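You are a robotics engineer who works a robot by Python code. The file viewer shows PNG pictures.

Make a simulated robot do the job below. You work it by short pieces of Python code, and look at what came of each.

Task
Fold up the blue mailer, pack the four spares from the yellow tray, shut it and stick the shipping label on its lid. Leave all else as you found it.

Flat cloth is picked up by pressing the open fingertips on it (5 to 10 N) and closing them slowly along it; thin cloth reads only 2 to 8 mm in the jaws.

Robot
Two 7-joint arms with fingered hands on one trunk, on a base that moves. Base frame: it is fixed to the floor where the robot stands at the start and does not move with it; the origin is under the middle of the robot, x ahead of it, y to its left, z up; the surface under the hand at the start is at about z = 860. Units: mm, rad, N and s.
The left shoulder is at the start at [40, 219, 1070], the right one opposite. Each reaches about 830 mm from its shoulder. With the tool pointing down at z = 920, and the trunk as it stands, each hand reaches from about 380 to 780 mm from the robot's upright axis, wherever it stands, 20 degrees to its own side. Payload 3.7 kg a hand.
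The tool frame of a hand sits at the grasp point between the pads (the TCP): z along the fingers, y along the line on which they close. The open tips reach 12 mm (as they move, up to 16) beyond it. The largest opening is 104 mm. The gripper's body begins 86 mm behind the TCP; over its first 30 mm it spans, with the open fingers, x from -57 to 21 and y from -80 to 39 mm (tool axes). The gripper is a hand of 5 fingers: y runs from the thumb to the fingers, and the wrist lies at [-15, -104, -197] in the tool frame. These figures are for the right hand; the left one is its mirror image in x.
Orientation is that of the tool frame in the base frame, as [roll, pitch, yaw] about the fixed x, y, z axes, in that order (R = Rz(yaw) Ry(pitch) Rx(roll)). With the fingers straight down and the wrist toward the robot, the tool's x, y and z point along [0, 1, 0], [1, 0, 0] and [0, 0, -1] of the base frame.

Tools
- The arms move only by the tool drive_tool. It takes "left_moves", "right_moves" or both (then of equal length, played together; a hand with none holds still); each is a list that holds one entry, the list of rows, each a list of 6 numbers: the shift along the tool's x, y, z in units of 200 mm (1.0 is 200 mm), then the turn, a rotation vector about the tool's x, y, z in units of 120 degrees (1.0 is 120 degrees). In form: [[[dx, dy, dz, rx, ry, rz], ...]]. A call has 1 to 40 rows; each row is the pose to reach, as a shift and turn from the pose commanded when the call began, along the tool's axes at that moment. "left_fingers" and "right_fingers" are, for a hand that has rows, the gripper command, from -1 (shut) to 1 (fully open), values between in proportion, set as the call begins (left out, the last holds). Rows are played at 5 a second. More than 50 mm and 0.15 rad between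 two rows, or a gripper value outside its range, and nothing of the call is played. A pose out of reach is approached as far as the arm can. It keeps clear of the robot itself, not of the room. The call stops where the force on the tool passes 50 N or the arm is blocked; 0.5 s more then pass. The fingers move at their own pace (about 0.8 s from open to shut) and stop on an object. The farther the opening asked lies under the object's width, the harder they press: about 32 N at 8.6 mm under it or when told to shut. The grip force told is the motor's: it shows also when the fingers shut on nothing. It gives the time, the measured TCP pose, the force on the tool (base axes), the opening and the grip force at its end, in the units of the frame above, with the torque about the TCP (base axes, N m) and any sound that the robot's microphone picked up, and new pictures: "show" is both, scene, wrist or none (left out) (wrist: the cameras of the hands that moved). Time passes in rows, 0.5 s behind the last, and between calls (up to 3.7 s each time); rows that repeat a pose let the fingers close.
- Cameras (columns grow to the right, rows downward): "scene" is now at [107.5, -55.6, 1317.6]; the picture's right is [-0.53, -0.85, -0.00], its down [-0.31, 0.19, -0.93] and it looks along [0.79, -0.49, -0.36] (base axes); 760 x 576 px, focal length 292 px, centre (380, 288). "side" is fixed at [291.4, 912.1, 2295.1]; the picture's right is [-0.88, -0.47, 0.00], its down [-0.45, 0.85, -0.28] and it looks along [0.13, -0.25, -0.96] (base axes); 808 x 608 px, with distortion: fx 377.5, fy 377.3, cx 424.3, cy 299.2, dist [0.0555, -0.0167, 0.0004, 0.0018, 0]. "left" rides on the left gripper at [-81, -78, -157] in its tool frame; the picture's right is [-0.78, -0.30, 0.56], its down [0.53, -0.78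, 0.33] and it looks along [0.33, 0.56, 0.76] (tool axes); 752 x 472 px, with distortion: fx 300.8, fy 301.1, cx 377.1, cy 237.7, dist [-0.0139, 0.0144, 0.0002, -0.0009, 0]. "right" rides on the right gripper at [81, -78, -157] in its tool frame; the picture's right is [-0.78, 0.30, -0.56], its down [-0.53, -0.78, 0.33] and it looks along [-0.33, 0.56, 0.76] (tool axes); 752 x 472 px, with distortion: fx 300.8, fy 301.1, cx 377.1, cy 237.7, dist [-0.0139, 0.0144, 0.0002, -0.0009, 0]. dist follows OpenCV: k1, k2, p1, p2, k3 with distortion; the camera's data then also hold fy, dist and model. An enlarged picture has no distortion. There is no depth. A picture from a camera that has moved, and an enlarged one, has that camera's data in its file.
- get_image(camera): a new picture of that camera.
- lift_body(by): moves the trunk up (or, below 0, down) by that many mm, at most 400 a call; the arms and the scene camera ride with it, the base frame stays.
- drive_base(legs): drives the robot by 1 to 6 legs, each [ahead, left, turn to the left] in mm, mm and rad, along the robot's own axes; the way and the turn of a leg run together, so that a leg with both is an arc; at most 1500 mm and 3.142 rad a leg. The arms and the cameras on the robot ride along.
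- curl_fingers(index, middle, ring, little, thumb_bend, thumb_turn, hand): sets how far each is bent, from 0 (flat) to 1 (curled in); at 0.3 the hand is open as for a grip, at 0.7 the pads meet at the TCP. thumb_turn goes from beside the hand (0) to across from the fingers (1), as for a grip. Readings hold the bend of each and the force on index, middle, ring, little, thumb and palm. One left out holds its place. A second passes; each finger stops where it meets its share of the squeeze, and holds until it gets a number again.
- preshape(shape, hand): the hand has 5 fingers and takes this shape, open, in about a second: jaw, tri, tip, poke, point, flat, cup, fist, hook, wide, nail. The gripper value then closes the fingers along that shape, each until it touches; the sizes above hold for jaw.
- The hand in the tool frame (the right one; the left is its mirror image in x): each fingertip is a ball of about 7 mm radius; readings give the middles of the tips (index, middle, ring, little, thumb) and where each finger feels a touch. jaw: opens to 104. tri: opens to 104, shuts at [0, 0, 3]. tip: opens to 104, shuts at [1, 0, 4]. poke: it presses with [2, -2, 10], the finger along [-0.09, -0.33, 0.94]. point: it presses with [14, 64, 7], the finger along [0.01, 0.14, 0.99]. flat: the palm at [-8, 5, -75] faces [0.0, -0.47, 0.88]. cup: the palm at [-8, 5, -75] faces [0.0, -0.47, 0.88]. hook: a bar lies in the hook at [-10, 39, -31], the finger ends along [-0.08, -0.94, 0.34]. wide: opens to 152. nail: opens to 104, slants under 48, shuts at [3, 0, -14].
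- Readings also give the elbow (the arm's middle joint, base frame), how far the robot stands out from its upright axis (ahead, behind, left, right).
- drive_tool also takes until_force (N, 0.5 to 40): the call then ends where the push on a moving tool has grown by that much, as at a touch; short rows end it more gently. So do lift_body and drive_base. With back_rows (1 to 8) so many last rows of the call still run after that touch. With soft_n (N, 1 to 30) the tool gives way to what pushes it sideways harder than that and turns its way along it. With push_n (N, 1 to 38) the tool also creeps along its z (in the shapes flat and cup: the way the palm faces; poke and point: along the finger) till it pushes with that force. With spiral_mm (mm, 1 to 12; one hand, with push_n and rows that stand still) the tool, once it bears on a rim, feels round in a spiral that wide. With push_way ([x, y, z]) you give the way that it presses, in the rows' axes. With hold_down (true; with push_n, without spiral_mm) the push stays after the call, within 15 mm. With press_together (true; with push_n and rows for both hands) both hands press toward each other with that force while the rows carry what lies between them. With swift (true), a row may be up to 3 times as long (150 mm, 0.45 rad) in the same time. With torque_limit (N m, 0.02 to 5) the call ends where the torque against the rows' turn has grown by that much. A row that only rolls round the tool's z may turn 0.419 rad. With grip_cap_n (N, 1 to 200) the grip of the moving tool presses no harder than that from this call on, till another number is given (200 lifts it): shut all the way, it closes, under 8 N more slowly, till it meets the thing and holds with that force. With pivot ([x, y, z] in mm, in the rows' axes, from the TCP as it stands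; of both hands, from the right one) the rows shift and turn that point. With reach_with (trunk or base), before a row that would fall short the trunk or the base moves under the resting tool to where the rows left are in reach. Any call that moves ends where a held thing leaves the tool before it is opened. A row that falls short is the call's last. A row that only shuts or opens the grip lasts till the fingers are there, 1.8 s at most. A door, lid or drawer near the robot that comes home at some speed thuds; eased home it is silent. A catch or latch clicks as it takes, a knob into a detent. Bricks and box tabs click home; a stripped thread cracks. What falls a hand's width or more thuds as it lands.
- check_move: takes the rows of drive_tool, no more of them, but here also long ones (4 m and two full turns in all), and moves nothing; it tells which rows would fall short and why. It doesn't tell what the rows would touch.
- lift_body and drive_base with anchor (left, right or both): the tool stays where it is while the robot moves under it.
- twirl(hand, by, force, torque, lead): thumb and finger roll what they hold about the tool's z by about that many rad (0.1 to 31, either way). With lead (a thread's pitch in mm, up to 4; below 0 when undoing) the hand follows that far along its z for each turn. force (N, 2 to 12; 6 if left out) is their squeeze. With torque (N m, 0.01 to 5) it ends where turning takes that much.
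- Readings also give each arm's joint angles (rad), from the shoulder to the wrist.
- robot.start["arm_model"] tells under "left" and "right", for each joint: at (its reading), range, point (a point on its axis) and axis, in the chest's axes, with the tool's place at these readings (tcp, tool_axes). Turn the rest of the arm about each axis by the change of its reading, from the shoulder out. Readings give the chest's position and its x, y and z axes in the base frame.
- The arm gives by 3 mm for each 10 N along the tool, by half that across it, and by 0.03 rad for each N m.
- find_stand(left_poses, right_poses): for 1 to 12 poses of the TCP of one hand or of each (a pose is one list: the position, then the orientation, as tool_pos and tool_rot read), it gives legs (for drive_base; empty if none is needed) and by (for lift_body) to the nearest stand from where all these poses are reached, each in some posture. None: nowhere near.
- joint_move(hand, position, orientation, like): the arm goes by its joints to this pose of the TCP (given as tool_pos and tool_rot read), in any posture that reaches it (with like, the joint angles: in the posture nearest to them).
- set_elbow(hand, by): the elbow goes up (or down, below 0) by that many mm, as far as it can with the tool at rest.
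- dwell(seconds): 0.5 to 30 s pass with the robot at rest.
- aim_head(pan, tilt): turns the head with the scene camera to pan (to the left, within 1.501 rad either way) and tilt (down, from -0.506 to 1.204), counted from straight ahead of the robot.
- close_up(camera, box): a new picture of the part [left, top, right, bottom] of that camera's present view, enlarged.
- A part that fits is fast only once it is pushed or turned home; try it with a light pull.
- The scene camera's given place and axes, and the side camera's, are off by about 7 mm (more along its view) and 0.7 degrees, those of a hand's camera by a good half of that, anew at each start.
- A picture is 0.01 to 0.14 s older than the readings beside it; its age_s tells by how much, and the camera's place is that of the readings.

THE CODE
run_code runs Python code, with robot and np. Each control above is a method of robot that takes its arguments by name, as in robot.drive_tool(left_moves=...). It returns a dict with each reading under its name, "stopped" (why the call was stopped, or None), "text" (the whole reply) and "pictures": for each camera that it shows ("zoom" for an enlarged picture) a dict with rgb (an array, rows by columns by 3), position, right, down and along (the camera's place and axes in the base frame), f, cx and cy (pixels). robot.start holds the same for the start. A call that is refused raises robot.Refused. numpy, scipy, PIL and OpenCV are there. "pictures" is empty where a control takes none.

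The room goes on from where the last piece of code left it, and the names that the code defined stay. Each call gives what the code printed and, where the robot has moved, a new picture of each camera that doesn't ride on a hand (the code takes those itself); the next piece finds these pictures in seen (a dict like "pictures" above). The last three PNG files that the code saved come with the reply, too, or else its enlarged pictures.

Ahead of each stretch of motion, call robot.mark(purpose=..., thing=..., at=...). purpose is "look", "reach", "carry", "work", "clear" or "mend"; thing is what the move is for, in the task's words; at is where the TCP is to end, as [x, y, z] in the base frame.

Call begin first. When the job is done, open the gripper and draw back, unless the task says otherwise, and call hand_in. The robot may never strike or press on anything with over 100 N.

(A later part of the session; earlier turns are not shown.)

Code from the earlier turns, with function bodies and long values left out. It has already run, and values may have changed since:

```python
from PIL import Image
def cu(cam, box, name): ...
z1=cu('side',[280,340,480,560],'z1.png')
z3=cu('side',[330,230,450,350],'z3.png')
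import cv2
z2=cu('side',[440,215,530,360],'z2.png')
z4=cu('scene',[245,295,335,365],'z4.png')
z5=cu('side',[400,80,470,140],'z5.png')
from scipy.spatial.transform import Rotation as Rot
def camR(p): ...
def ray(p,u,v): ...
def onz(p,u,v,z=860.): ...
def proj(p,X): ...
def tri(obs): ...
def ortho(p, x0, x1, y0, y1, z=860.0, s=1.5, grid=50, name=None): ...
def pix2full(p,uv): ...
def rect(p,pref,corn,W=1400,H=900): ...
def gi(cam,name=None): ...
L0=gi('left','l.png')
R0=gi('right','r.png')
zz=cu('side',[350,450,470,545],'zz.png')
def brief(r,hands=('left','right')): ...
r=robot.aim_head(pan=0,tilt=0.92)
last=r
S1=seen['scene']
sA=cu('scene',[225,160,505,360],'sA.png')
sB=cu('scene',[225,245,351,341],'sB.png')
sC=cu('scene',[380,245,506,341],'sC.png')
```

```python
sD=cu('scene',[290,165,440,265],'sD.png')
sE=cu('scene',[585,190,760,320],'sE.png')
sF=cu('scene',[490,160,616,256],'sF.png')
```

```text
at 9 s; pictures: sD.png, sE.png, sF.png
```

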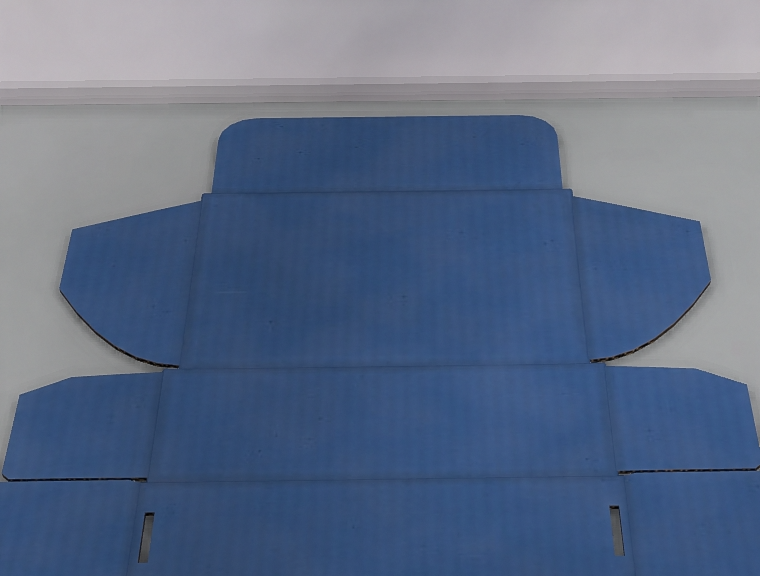

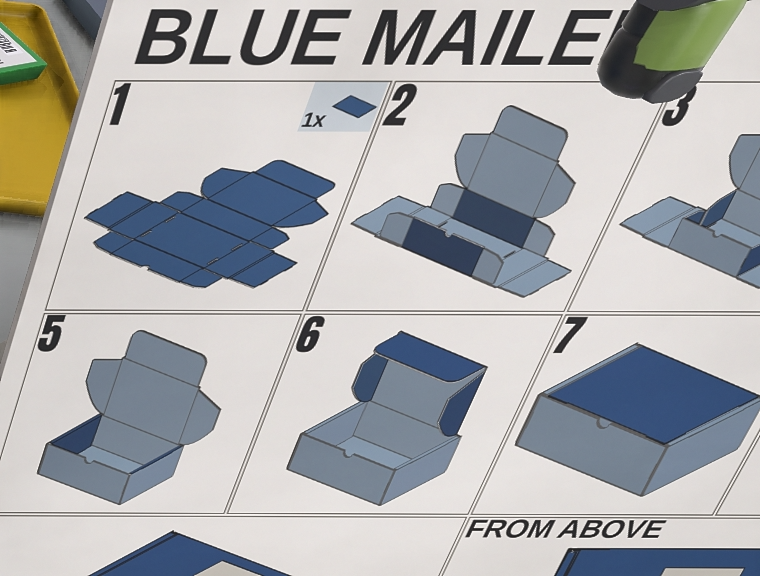

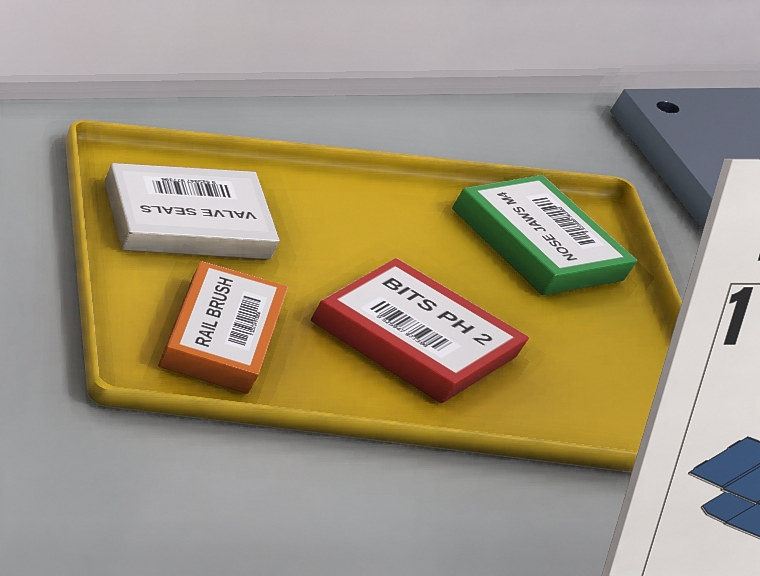

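```python
zR=cu('side',[350,350,484,451],'zR.png')
zLid=cu('side',[285,365,419,485],'zLid.png')
def orthoF(p,O,ang,u0,u1,v0,v1,z,s=2.0,grid=50,name=None):
    Uu=np.array([np.cos(ang),np.sin(ang),0]);Vv=np.array([-np.sin(ang),np.cos(ang),0])
    W=int((v1-v0)*s);H=int((u1-u0)*s)
    vs=v1-np.arange(W)/s; us=u1-np.arange(H)/s
    Y,X=np.meshgrid(vs,us)
    P=np.array([O[0],O[1],z])+X.ravel()[:,None]*Uu+Y.ravel()[:,None]*Vv
    ps=p if isinstance(p,list) else [p]
    im=None
    for q in ps:
        uv=proj(q,P).astype(np.float32)
        a=cv2.remap(q['rgb'],uv[:,0].reshape(H,W),uv[:,1].reshape(H,W),cv2.INTER_CUBIC)
        ok=((uv[:,0]>2)&(uv[:,1]>2)&(uv[:,0]<q['rgb'].shape[1]-3)&(uv[:,1]<q['rgb'].shape[0]-3)).reshape(H,W)
        im=a if im is None else np.where(ok[...,None],a,im)
    im=np.ascontiguousarray(im)
    if grid:
        for x in range(int(np.ceil(u0/grid))*grid,int(u1)+1,grid):
            r=int(round((u1-x)*s)); cv2.putText(im,str(x),(2,r+4),0,0.4,(255,0,0),1)
            for y in range(int(np.ceil(v0/grid))*grid,int(v1)+1,grid):
                c=int(round((v1-y)*s)); cv2.drawMarker(im,(c,r),(255,60,60),cv2.MARKER_CROSS,5,1)
        for y in range(int(np.ceil(v0/grid))*grid,int(v1)+1,grid):
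            c=int(round((v1-y)*s)); cv2.putText(im,str(y),(c-14,12),0,0.4,(255,0,0),1)
    if name: Image.fromarray(im).save(name)
    return im
for p,pts in [(sB,[(565,116),(542,279)]),(sC,[(193,107),(211,270)]),(zz,[(237,139),(382,187)]),(z1,[(472,189),(532,207)])]:
    print([onz(p,*q,z=862) for q in pts])
a=orthoF([sA,sD,sB,sC],(303,1037),np.radians(11.4),-200,420,-330,330,863,s=1.8,name='oa.png')
```

```text
[array([ 324.7, 1175.5,  862. ]), array([ 242.3, 1158.2,  862. ])]
[array([372.4, 948.5, 862. ]), array([289.4, 931.3, 862. ])]
[array([ 318.4, 1154.1,  862. ]), array([ 240. , 1138.6,  862. ])]
[array([361. , 936.3, 862. ]), array([282.5, 919.6, 862. ])]
at 9 s; pictures: zR.png, zLid.png, oa.png
```

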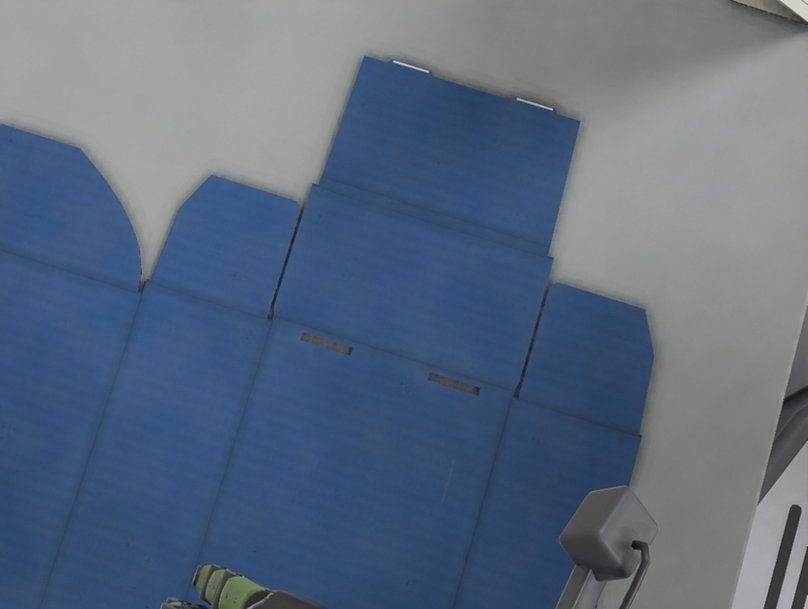

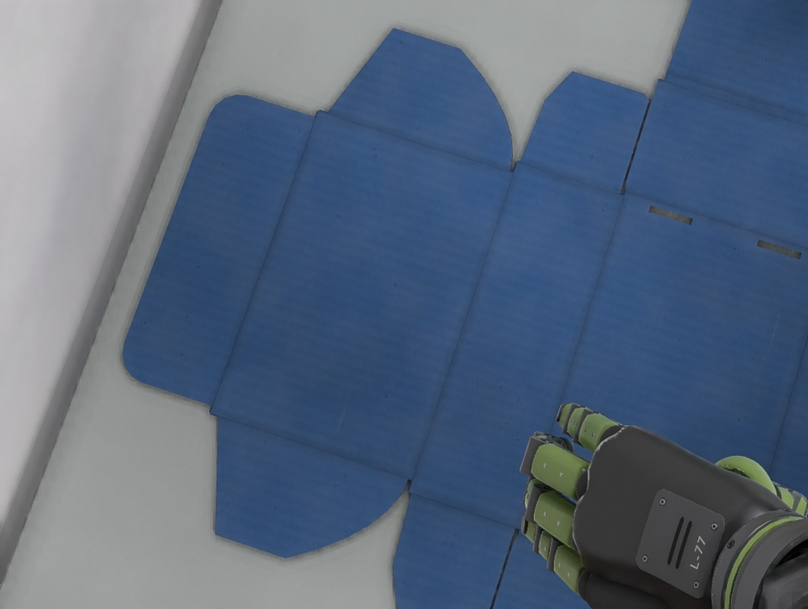

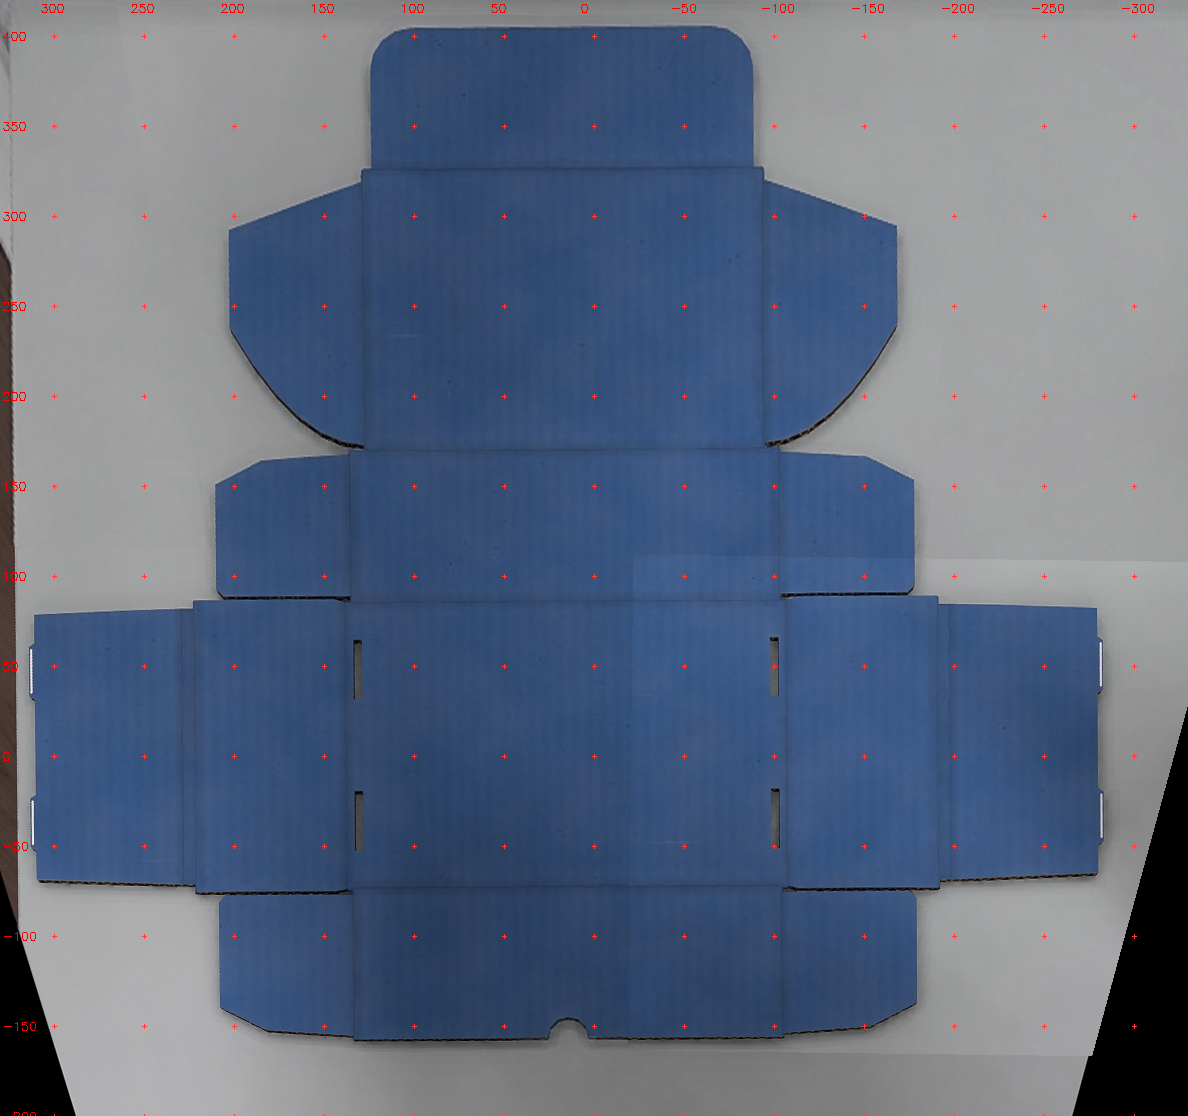

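```python
L1=gi('left','l.png'); R1=gi('right','r.png')
print(L1['position'],R1['position'])
```

```text
[ 223.1  946.  1418.9] [ 170.6  699.7 1360.1]
at 9 s; pictures: l.png, r.png
```

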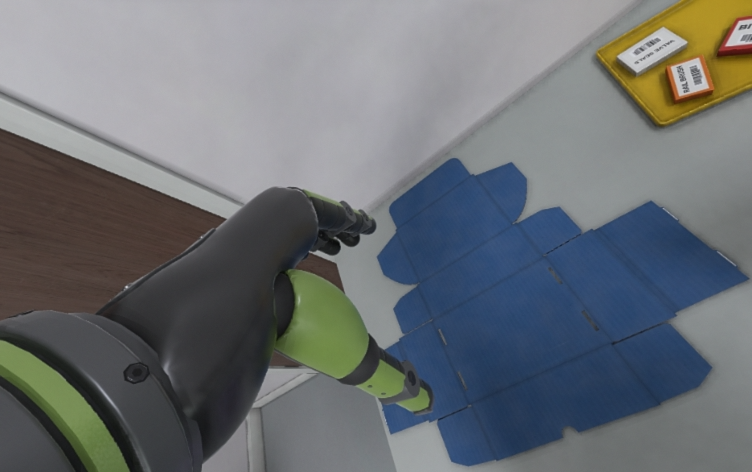

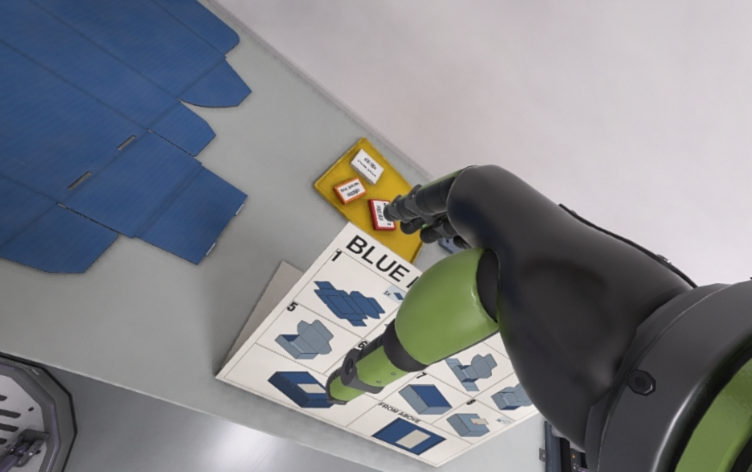

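```python
lA=cu('left',[420,140,752,472],'lA.png')
rA=cu('right',[0,20,300,300],'rA.png')
lB=cu('left',[520,180,752,400],'lB.png')
```

```text
at 9 s; pictures: lA.png, rA.png, lB.png
```

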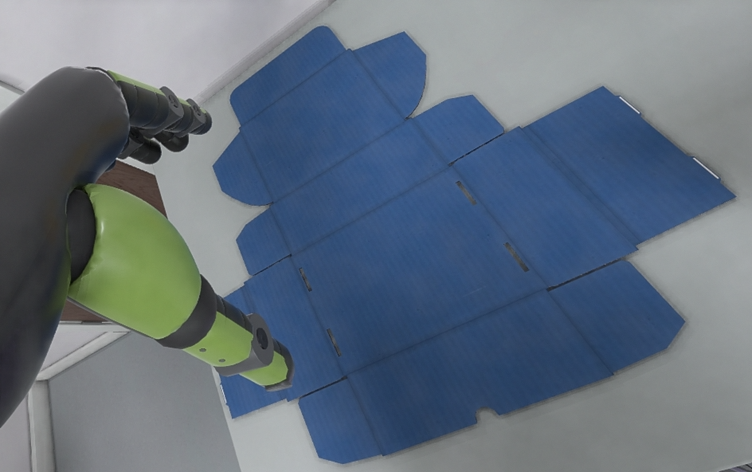

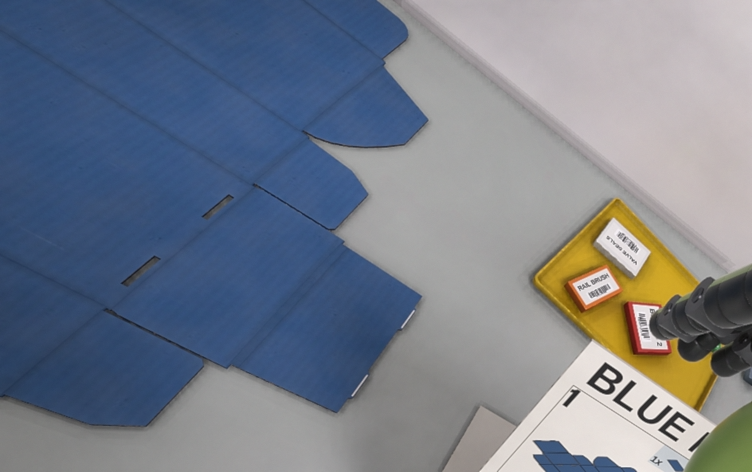

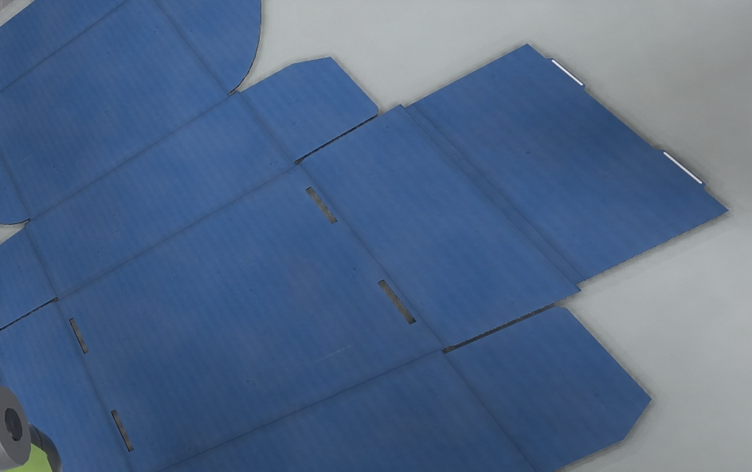

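```python
from scipy.optimize import least_squares
CAM={}
for n in 'z1 z2 z3 z5 zz zR zLid h1 side0'.split(): globals()[n]['cam']='side'
for n in 'z4 sA sB sC sD sE sF S1 h2 h3 scene0'.split(): globals()[n]['cam']='scene'
for n in 'lA lB L0 L1'.split(): globals()[n]['cam']='left'
for n in 'rA R0 R1'.split(): globals()[n]['cam']='right'
OBS={
'slotRF':[(sC,193,107),(zR,327,344),(lB,321,205),(rA,217,206)],
'slotRN':[(sC,211,270),(zR,454,384),(lB,397,302),(rA,141,271)],
'slotLF':[(sB,565,116),(zz,237,139),(lB,78,336)],
'slotLN':[(sB,542,279),(zz,382,187),(lB,122,430)],
'RinF':[(sC,606,46),(zR,364,56),(lB,528,44),(rA,422,296)],
'RinN':[(sC,692,329),(zR,580,121),(lB,728,210),(rA,337,412)],
'RsF':[(sC,397,37),(zR,313,184),(lB,401,104),(rA,345,241)],
'RsN':[(sC,464,349),(zR,553,258),(lB,581,290),(rA,226,367)],
'LsF':[(sB,361,51),(zz,116,292)],
'LsN':[(sB,285,367),(zz,401,388)],
'FearR':[(sC,457,499),(zR,646,309),(lB,652,399),(rA,147,426)],
'FwR':[(sC,255,550),(zR,641,436),(lA,613,375)],
'FwL':[(sB,490,562),(zz,594,265),(lA,381,456)],
'FearL':[(sB,286,519),(zz,521,401),(lA,320,457)],
'LinF':[(sB,149,66),(zz,74,470)],
'LinN':[(sB,53,354),(zz,337,562),(lA,232,418)],
'BearR':[(sD,746,384),(zR,212,175),(lB,331,57),(rA,368,194)],
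'BearL':[(sD,20,394),(zz,12,229)],
'dustRf':[(sD,699,221),(zLid,393,28),(lA,405,31),(rA,428,121)],
'dustRn':[(sD,710,281),(zLid,460,48),(rA,405,144)],
'dustLf':[(sD,73,229),(zLid,216,534),(lA,213,167)],
'dustLn':[(sD,60,290),(zLid,286,558)],
'lidR':[(sD,571,189),(zLid,318,110),(lA,350,49)],
'lidL':[(sD,202,194),(zLid,209,412)],
'bwR':[(sD,606,363),(zLid,516,161),(lB,240,92)],
'bwL':[(sD,163,369),(zLid,409,492)],
'lab1':[(z4,212,202),(z5,305,291),(L0,484,42)],
'lab2':[(z4,433,148),(z5,386,160),(L0,527,3)],
'lab3':[(z4,554,282),(z5,627,258),(L0,582,29),(R0,350,63)],
'lab4':[(z4,312,351),(z5,549,390),(L0,527,75),(R0,307,25)],
'cardB':[(z2,202,518),(rA,480,405),(S1,531.5,274)],
'green1':[(z3,350,152),(sF,542,175)],
'white1':[(z3,288,308),(sF,255,170),(rA,614,216)],
}
OBS.pop('white1'); OBS.pop('green1')
cams=['side','scene','left','right']
def corr(p,x=None):
    x=CAL[p['cam']] if x is None else x
    R=camR(p); q=dict(p); Rn=(R.T@Rot.from_rotvec(np.radians(x[3:6])).as_matrix()).T
    q['position']=np.array(p['position'])+R.T@x[:3]; q['right'],q['down'],q['along']=Rn
    return q
def BA(OBS,known={},verbose=True):
    names=list(OBS); X0=[tri(OBS[n])[0] if len(OBS[n])>1 else np.array(known[n][0]) for n in names]
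    sig={'side':[5,5,9,.5,.5,.5],'scene':[5,5,9,.5,.5,.5],'left':[3,3,5,.3,.3,.3],'right':[3,3,5,.3,.3,.3]}
    def f(x):
        res=[]
        cal={c:x[6*i:6*i+6] for i,c in enumerate(cams)}
        for c in cams: res+=list(cal[c]/sig[c])
        cache={}
        for j,n in enumerate(names):
            X=x[24+3*j:27+3*j]
            for p,u,v in OBS[n]:
                if id(p) not in cache: cache[id(p)]=corr(p,cal[p['cam']])
                res+=list((proj(cache[id(p)],X)[0]-[u,v])/1.2)
            if n in known: res+=list((X-known[n][0])/known[n][1])
        return np.array(res)
    s=least_squares(f,np.r_[np.zeros(24),np.ravel(X0)],loss='soft_l1',f_scale=2)
    cov=np.linalg.inv(s.jac.T@s.jac)
    cal={c:s.x[6*i:6*i+6] for i,c in enumerate(cams)}
    P={n:s.x[24+3*j:27+3*j] for j,n in enumerate(names)}
    if verbose:
        print('rms',np.sqrt(np.mean(s.fun**2)),'max',np.abs(s.fun).max())
        for c in cams: print(c,np.round(cal[c],2).tolist())
        print('sd first pt',np.sqrt(np.diag(cov))[24:27])
    return cal,P
CAL,P=BA(OBS)
O=np.mean([P[k] for k in P if k.startswith('slot')],0)
dv=(P['LinF']+P['LinN']-P['RinF']-P['RinN']); ang=np.arctan2(-dv[0],dv[1]); print(O,np.degrees(ang))
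Rb=Rot.from_euler('z',ang).as_matrix()
for k in P: print(k,Rb.T@(P[k]-O))
```

```text
rms 0.4929324947015388 max 2.2990302561061013
side [-0.5, 0.3, -10.18, -0.26, -0.45, -0.48]
scene [1.56, -3.82, 20.69, -0.55, -0.09, 0.09]
left [-2.32, 0.63, -4.3, 0.32, -0.62, 0.33]
right [-1.97, 4.79, 2.83, -0.22, -0.15, -0.29]
sd first pt [2.7 2.7 4. ]
[ 301.7 1050.6  863.8] 11.839068807443798
slotRF [  40.  -111.6    0.3]
slotRN [ -40.6 -111.7   -0.3]
slotLF [ 40.5 111.7   0. ]
slotLN [-40.  111.6  -0. ]
RinF [  70.5 -284.8   -1. ]
RinN [ -70.1 -284.8   -1.7]
RsF [  77.7 -200.    -1.3]
RsN [ -77.4 -199.9   -0.9]
LsF [ 77.6 199.4   0.4]
LsN [-77.8 199.1   1.3]
FearR [-139.1 -187.    -0.4]
FwR [-156.6 -115.7   -0.2]
FwL [-156.8  115.4    1.3]
FearL [-138.8  186.9    0.4]
LinF [ 70.7 284.    1. ]
LinN [-70.4 284.    1.4]
BearR [ 139.1 -186.9   -0.6]
BearL [139.7 186.8   0.4]
dustRf [ 275.3 -178.8   -2.4]
dustRn [ 223.8 -178.9   -2.8]
dustLf [274.3 177.8  -0.2]
dustLn [223.6 178.4  -1.8]
lidR [ 307.4 -107.6   -2.5]
lidL [308.1 107.2  -2.5]
bwR [ 157.5 -115.8   -1.6]
bwL [157.  114.9   0.1]
lab1 [  327.1 -1333.5    70.3]
lab2 [  313.7 -1408.2    69.6]
lab3 [  201.9 -1388.7    69.4]
lab4 [  215.  -1313.8    70.2]
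cardB [  -2.9 -387.8    2. ]
at 9 s; pictures: none, as the robot has not moved
```

```python
n1=cu('right',[300,330,425,420],'n1.png')
n2=cu('right',[365,170,490,260],'n2.png')
n3=cu('scene',[640,90,760,225],'n3.png')
```

```text
at 9 s; pictures: n1.png, n2.png, n3.png
```

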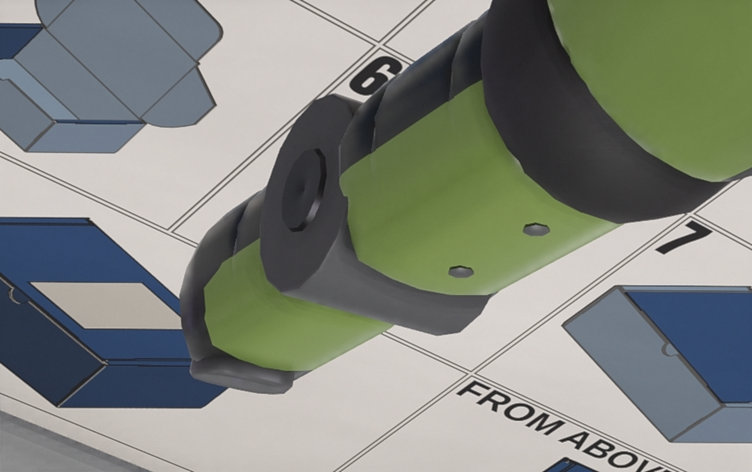

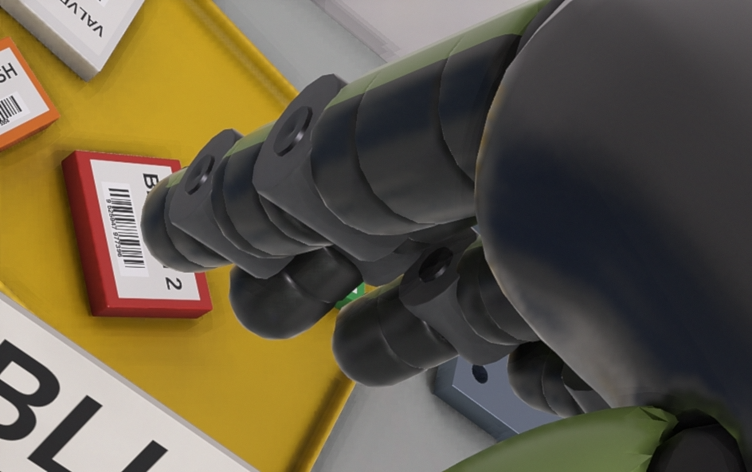

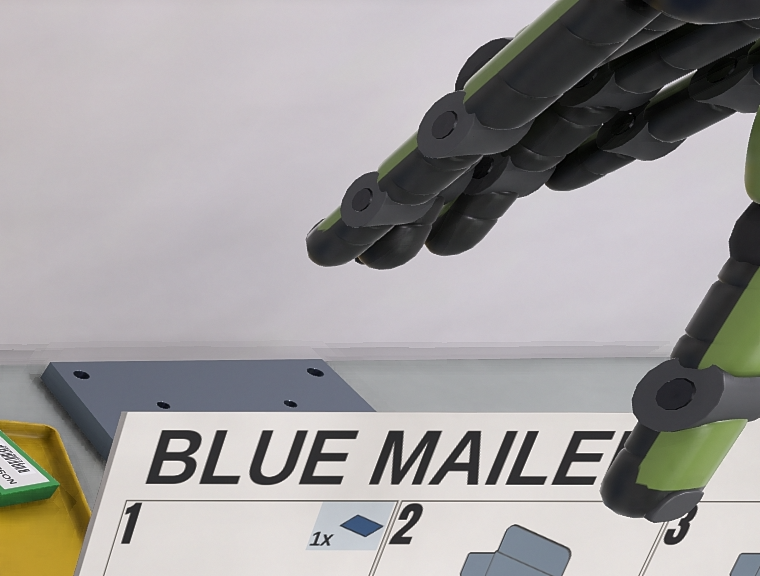

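```python
BO=np.array([O[0],O[1],0.]); BANG=ang; Rb=Rot.from_euler('z',BANG).as_matrix()
def W(p): return BO+Rb@np.array(p,float)      # bench frame (u,v,z) -> base
def B(p): return Rb.T@(np.array(p,float)-BO)
R0m=np.array([[0,1,0],[1,0,0],[0,0,-1.]])
def ori(yaw=0,tilt=0,roll=0):
    # in bench frame; tilt>0: fingers swing toward tool +y (wrist lower); roll about the heading
    return Rot.from_euler('z',yaw,degrees=True).as_matrix()@Rot.from_euler('x',roll,degrees=True).as_matrix()@Rot.from_euler('y',-tilt,degrees=True).as_matrix()@R0m
def meas(h,r=None):
    r=r or last
    return B(r[h+'_tool_pos']), Rb.T@Rot.from_euler('xyz',r[h+'_tool_rot']).as_matrix()
CMD={h:meas(h) for h in ('left','right')}
def tips(h,r=None):
    r=r or last; p,R=meas(h,r); return p+np.array(r[h+'_fingertips'])@R.T
def show(r=None,hands=('left','right')):
    r=r or last
    print('t',r['clock'],'stopped:',r['stopped'],'chest z',r['chest position'][2], [ (k,r[k]) for k in r if 'sound' in k or 'heard' in k])
    for h in hands:
        p,R=meas(h,r); e=np.degrees(Rot.from_matrix(CMD[h][1].T@R).magnitude())
        print(' ',h,'p',p,'err',p-CMD[h][0],round(e,1),'F',Rb.T@np.array(r[h+'_contact_force']),'w',r[h+'_gripper_width'],'elbow',B(r[h+'_elbow']),'ff',r[h+'_finger forces'])
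        print('     q',r[h+'_joint angles'])
    extra=[l for l in r['text'].split('\n') if not any(l.startswith(s) for s in ('left_','right_','clock','trunk travel','robot x','stands out','chest ','head pan'))]
    if extra: print('  TEXT:',' | '.join(extra))
from scipy.spatial.transform import Slerp
from scipy.interpolate import PchipInterpolator
def seglen(a,b,step,rstep):
    return max(np.linalg.norm(b[0]-a[0])/step, Rot.from_matrix(a[1].T@b[1]).magnitude()/rstep,1e-3)
def path(start,wps,step=40,rstep=0.13,n=None,smooth=True):
    pts=[start]+[(np.array(p,float),R) for p,R in wps]
    s=np.r_[0,np.cumsum([seglen(a,b,step,rstep) for a,b in zip(pts,pts[1:])])]
    N=n or max(1,int(np.ceil(s[-1])))
    t=np.linspace(0,s[-1],N+1)[1:]
    Pp=np.array([p for p,R in pts])
    pos=PchipInterpolator(s,Pp)(t) if (smooth and len(pts)>2) else np.stack([np.interp(t,s,Pp[:,i]) for i in range(3)],1)
    Rs=Slerp(s,Rot.from_matrix([R for p,R in pts]))(np.clip(t,0,s[-1])).as_matrix()
    return [(pos[i],Rs[i]) for i in range(N)]
def rows(h,poses):
    p0,Rr=CMD[h]
    return [[ [float(x) for x in np.r_[Rr.T@(p-p0)/200., Rot.from_matrix(Rr.T@R).as_rotvec()/np.radians(120)]] for p,R in poses]]
def both(lw,rw,**k):
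    a=path(CMD['left'],lw,**k); b=path(CMD['right'],rw,**k); n=max(len(a),len(b))
    return path(CMD['left'],lw,n=n,**k), path(CMD['right'],rw,n=n,**k)
def chk(left=None,right=None):
    kw={}
    if left: kw['left_moves']=rows('left',left)
    if right: kw['right_moves']=rows('right',right)
    print(robot.check_move(**kw)['text'])
def sync(h):
    p,R=meas(h); F=Rb.T@np.array(last[h+'_contact_force']); 
    Ft=R.T@F; d=R@(Ft*np.array([.15,.15,.3])) if np.linalg.norm(F)>1.5 else 0
    CMD[h]=(p-d,R)
def go(left=None,right=None,lf=None,rf=None,quiet=False,**kw):
    global last
    if left: kw['left_moves']=rows('left',left)
    if right: kw['right_moves']=rows('right',right)
    if lf is not None: kw['left_fingers']=lf
    if rf is not None: kw['right_fingers']=rf
    last=robot.drive_tool(**kw)
    for h,ps in (('left',left),('right',right)):
        if ps: CMD[h]=ps[-1]
    if not quiet: show(hands=[h for h,ps in (('left',left),('right',right)) if ps])
    for h,ps in (('left',left),('right',right)):
        if ps and (last['stopped'] or 'push_n' in kw or 'soft_n' in kw or 'short' in last['text']): sync(h)
    return last
def mark(purpose,thing,p): robot.mark(purpose=purpose,thing=thing,at=[float(x) for x in W(p)])
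def wv(w): return float(np.clip(w/52.-1,-1,1))
_cu=cu;_gi=gi
def cu(cam,box,name=None):
    p=robot.close_up(camera=cam,box=[int(b) for b in box])['pictures']['zoom']; p['cam']=cam
    if name: Image.fromarray(p['rgb']).save(name)
    return p
def gi(cam,name=None):
    p=robot.get_image(camera=cam)['pictures'][cam]; p['cam']=cam
    if name: Image.fromarray(p['rgb']).save(name)
    return p
def look(cam,c,rad,name=None):
    # enlarged picture round a bench-frame point
    p=gi(cam); q=corr(p); X=W(c); uv=proj(q,X)[0]; d=(X-q['position'])@q['along']; r=rad*p['f']/d
    Hh,Ww=p['rgb'].shape[:2]; rx=r*Ww/Hh
    return cu(cam,[max(0,uv[0]-rx),max(0,uv[1]-r),min(Ww,uv[0]+rx),min(Hh,uv[1]+r)],name)
def T(*obs):
    X,e=tri([(corr(p),u,v) for p,u,v in obs]); return B(X),e
def Z(p,u,v,z): return B(onz(corr(p),u,v,z))
print(CMD['left'][0],CMD['right'][0], B([-224.1,919.6,0]))
print('table', Z(S1,204,378,861),Z(S1,560,376,861),Z(S1,271,180,861))
print('card', T((z2,262,472),(rA,592,340),(sF,725,160)), Z(S1,563,350,861))
l,rr=both([((10,85,900),ori(-60))],[((-150,-200,1120),ori(0,6)),((-150,-60,930),ori(0,12))])
chk(l,rr)
```

```text
[ -20.1   -6.6 1262.8] [-123.8 -401.5 1201.6] [-541.5  -20.4    0. ]
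table [-231.   295.3  861. ] [-241.1 -362.   861. ] [397.  298.9 861. ]
card (array([ -42.3, -388.1, 1124.5]), [1.1, 0.6, 1.2]) [-190.1 -387.8  861. ]
every row is in reach
left fingertips at the last pose, as now bent (base frame): [[327.0, 1092.0, 898.0], [340.0, 1102.0, 897.0], [353.0, 1113.0, 901.0], [363.0, 1125.0, 920.0], [253.0, 1183.0, 900.0]]
right fingertips at the last pose, as now bent (base frame): [[220.0, 981.0, 941.0], [225.0, 964.0, 940.0], [228.0, 947.0, 944.0], [225.0, 931.0, 962.0], [109.0, 951.0, 917.0]]
at 9 s; pictures: scene, side
```

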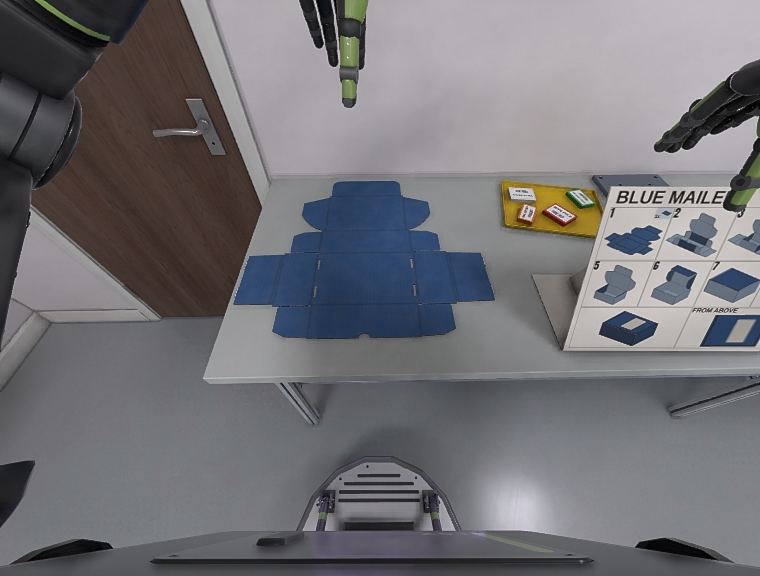

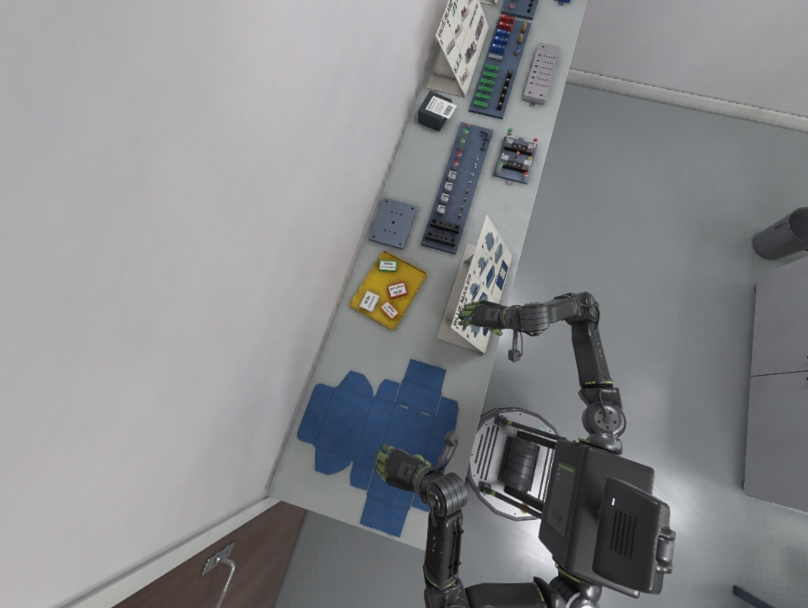

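```python
mark('reach','blue mailer',(-150,-65,905))
last=robot.preshape(shape='nail',hand='right'); print(last['right_fingertips'],last['right_gripper_width'])
l,rr=both([((0,60,1080),ori(-35)),((15,85,895),ori(-70))],[((-150,-220,1140),ori(0,5)),((-146,-65,905),ori(0,10))])
go(l,rr,lf=wv(14),rf=wv(42))
print(last['right_fingertips'],last['left_fingertips']); print(tips('right')); print(tips('left'))
a=look('right',tips('right')[4]*0.5+tips('right')[0]*0.5,55,'a.png')
b=look('scene',tips('right')[4],90,'b.png')
c=look('left',tips('right')[4],70,'c.png')
```

```text
[[0.9, 57.5, 2.8], [-9.1, -3.4, -45.0], [-24.8, -7.1, -52.4], [-36.4, -10.2, -56.5], [0.1, -59.2, 1.7]] 102.7
t 13.9 stopped: None chest z 1208.0 []
  left p [ 16.   87.3 896.9] err [1.  2.3 1.9] 0.2 F [-1.   0.3 -0.4] w 14.4 elbow [-250.3  359.8 1094.6] ff [0.0, 0.0, 0.1, 0.0, 0.0, 0.1]
     q [1.103, 0.609, -1.155, 1.349, 1.536, -1.066, -0.641]
  right p [-146.1  -60.5  905.3] err [-0.1  4.5  0.3] 0.3 F [ 0.3 -0.3 -0.2] w 42.4 elbow [-221.3 -356.6 1143.1] ff [0.0, 0.1, 0.1, 0.1, 0.1, 0.0]
     q [1.379, 0.407, -1.89, 2.239, -2.74, 1.662, -1.216]
  TEXT: left joints allow a turn about the tool's z of: [1.047, -3.316] | right joints allow a turn about the tool's z of: [5.411, -1.396]
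[[1.1, 27.6, -13.5], [-8.6, -4.3, -46.6], [-24.9, -7.4, -55.0], [-35.8, -8.6, -61.9], [1.0, -29.1, -14.5]] [[-5.7, 14.3, 3.8], [11.2, 13.5, 4.1], [26.8, 15.0, -0.5], [41.5, 16.7, -11.5], [0.4, -14.9, 3.7]]
[[-121.4  -59.6  923.5]
 [-158.6  -69.2  950.4]
 [-163.2  -85.5  958.1]
 [-165.7  -96.5  964.6]
 [-177.4  -59.5  914.4]]
[[ 15.6  71.9 893.1]
 [ 31.2  78.5 892.8]
 [ 46.3  82.3 897.4]
 [ 60.7  85.7 908.5]
 [ 11.3 101.5 893.2]]
at 14 s; pictures: scene, side, a.png, b.png, c.png
```

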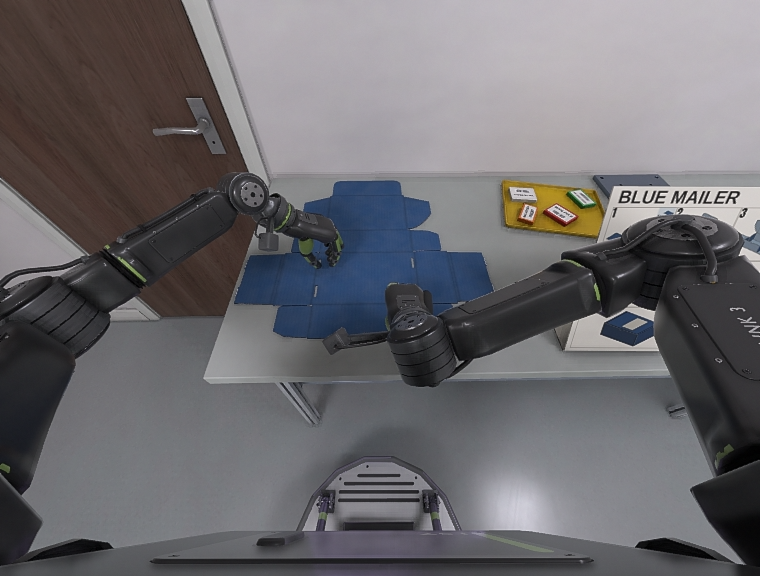

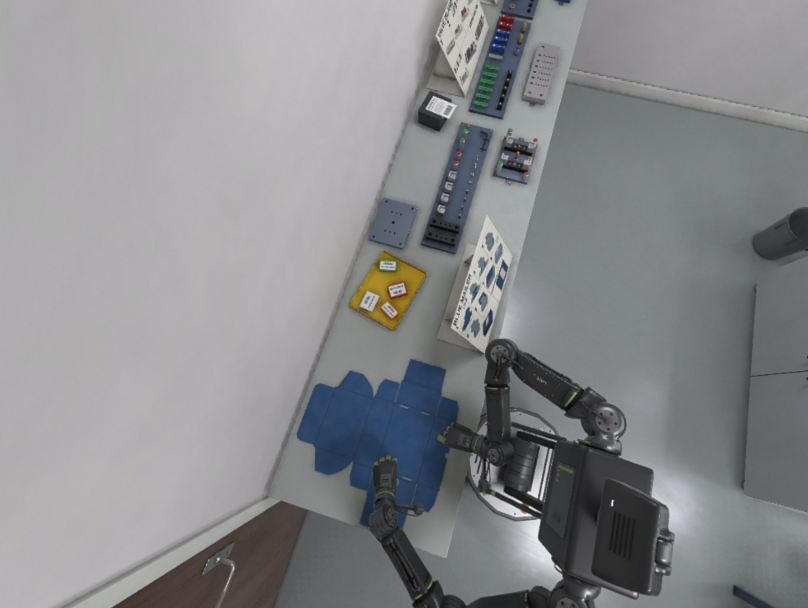

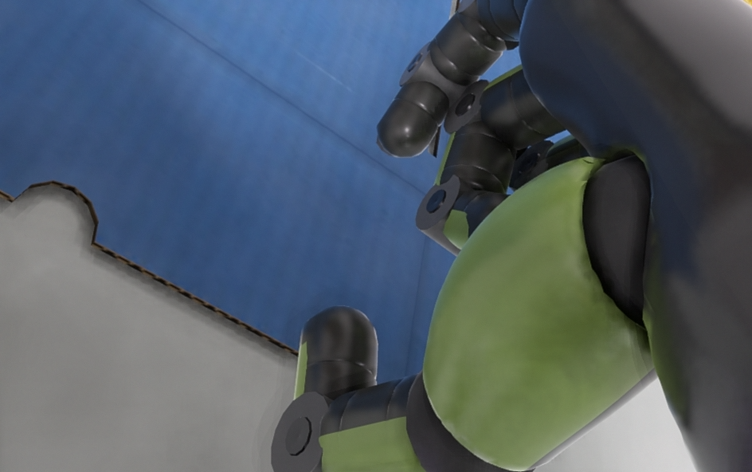

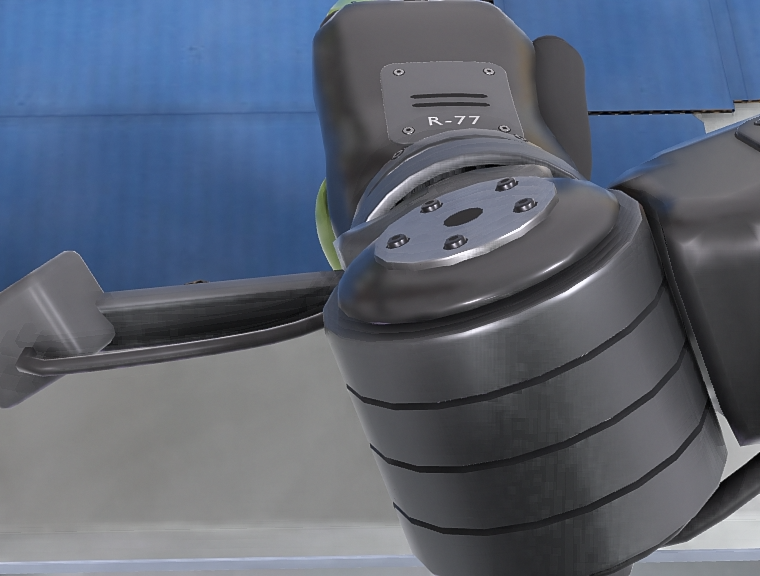

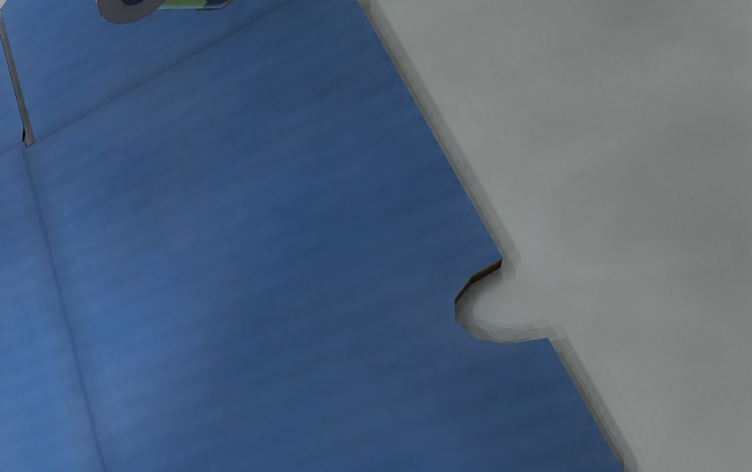

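```python
L2=gi('left','l.png'); R2=gi('right')
print(proj(corr(L2),[W(t) for t in tips('right')]))
d=cu('left',[280,0,480,125],'d.png')
print('edge by right cam',[Z(a,*q,864) for q in [(97,243),(200,300),(295,351),(12,197)]])
print('edge by left cam',[Z(c,*q,864) for q in [(362,5),(502,262),(549,338),(624,470)]], Z(c,27,144,864))
print(T((a,97,243),(c,502,262)),T((a,12,197),(c,549,338)))
e=look('side',tips('right')[4],90,'e.png')
```

```text
[[ 563.3  -22.5]
 [ 665.  -178.8]
 [ 674.2 -243. ]
 [ 680.9 -296.2]
 [ 713.8  -98.5]]
edge by right cam [array([-155.3,  -12.2,  864. ]), array([-155.6,  -43.6,  864. ]), array([-155.5,  -75.6,  864. ]), array([-155.3,   11.3,  864. ])]
edge by left cam [array([-151.5,  -98.8,  864. ]), array([-150.9,   -9.9,  864. ]), array([-151.4,   11.1,  864. ]), array([-151.5,   42.6,  864. ])] [ -72.2 -114.8  864. ]
(array([-152.5,  -13.3,  859.2]), [0.2, 0.2]) (array([-152.9,   10.3,  861. ]), [1.1, 1.1])
at 14 s; pictures: l.png, d.png, e.png
```

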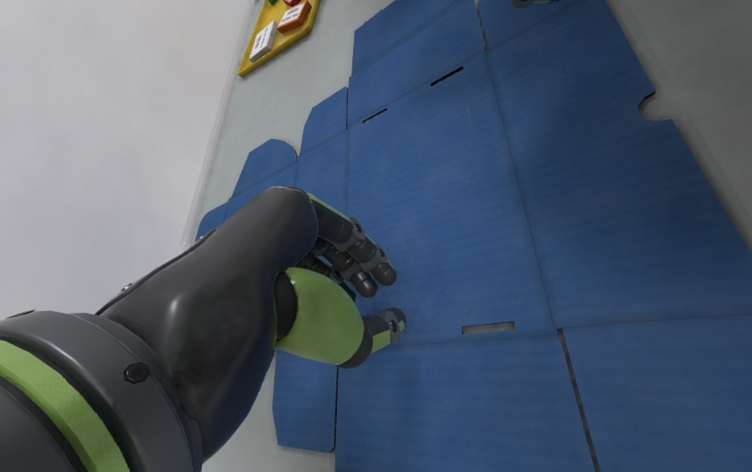

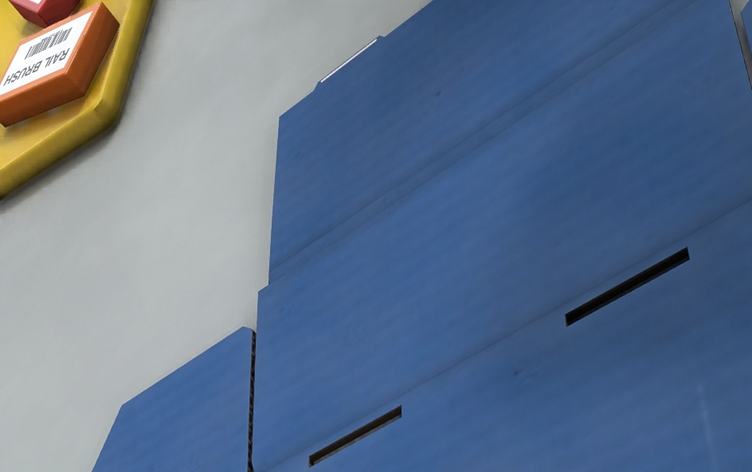

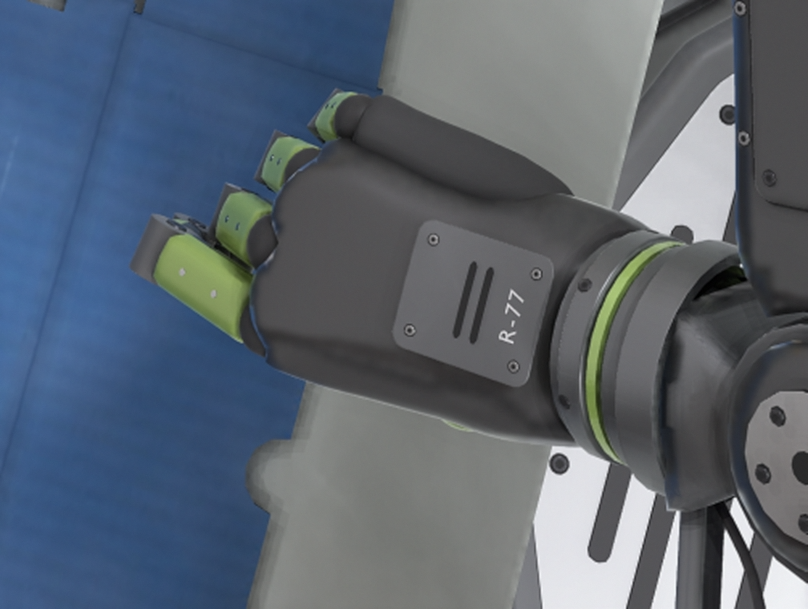

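```python
mark('work','blue mailer',(15,85,872))
p,R=CMD['left']
go(left=path(CMD['left'],[((15,85,878),R)],step=10)+path(((15,85,878),R) and (np.array([15,85,878.]),R),[((15,85,862),R)],step=3),until_force=4)
print(tips('left'))
go(left=[CMD['left']]*5,push_n=12,hold_down=True)
print(tips('left'))
f=cu('right',[395,190,475,290],'f.png')
```

```text
t 16.0 stopped: stopped in row 6 (left hand): the force on the tool changed by as much as was asked; the commanded pose now lies on the row's line, as far along as the tool got chest z 1208.0 []
  left p [ 14.   88.6 875.5] err [-1.   3.6 13.5] 0.2 F [-0.8 -0.2  1.4] w 14.5 elbow [-256.4  353.5 1081.9] ff [0.1, 0.1, 0.0, 0.1, 0.8, 0.0]
     q [1.065, 0.599, -1.157, 1.323, 1.524, -1.037, -0.67]
  TEXT: left joints allow a turn about the tool's z of: [1.047, -3.316] | stopped in row 6 (left hand): the force on the tool changed by as much as was asked; the commanded pose now lies on the row's line, as far along as the tool got
[[ 13.5  73.2 871.7]
 [ 29.1  79.7 871.4]
 [ 44.3  83.6 876. ]
 [ 58.6  87.  887.1]
 [  9.3 102.7 871.8]]
t 17.1 stopped: None chest z 1207.8 []
  left p [ 14.   88.6 875.4] err [-0.  -0.1  0.3] 0.2 F [-2.4  1.3 12.1] w 14.3 elbow [-252.4  352.2 1082.7] ff [1.0, 0.6, 0.0, 0.0, 11.6, 0.1]
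     q [1.065, 0.592, -1.155, 1.312, 1.524, -1.037, -0.675]
  TEXT: left joints allow a turn about the tool's z of: [1.047, -3.316]
[[ 13.6  73.2 871.5]
 [ 29.2  79.8 871.3]
 [ 44.4  83.7 875.9]
 [ 58.7  87.1 887. ]
 [  9.3 102.7 871.7]]
at 17 s; pictures: scene, side, f.png
```

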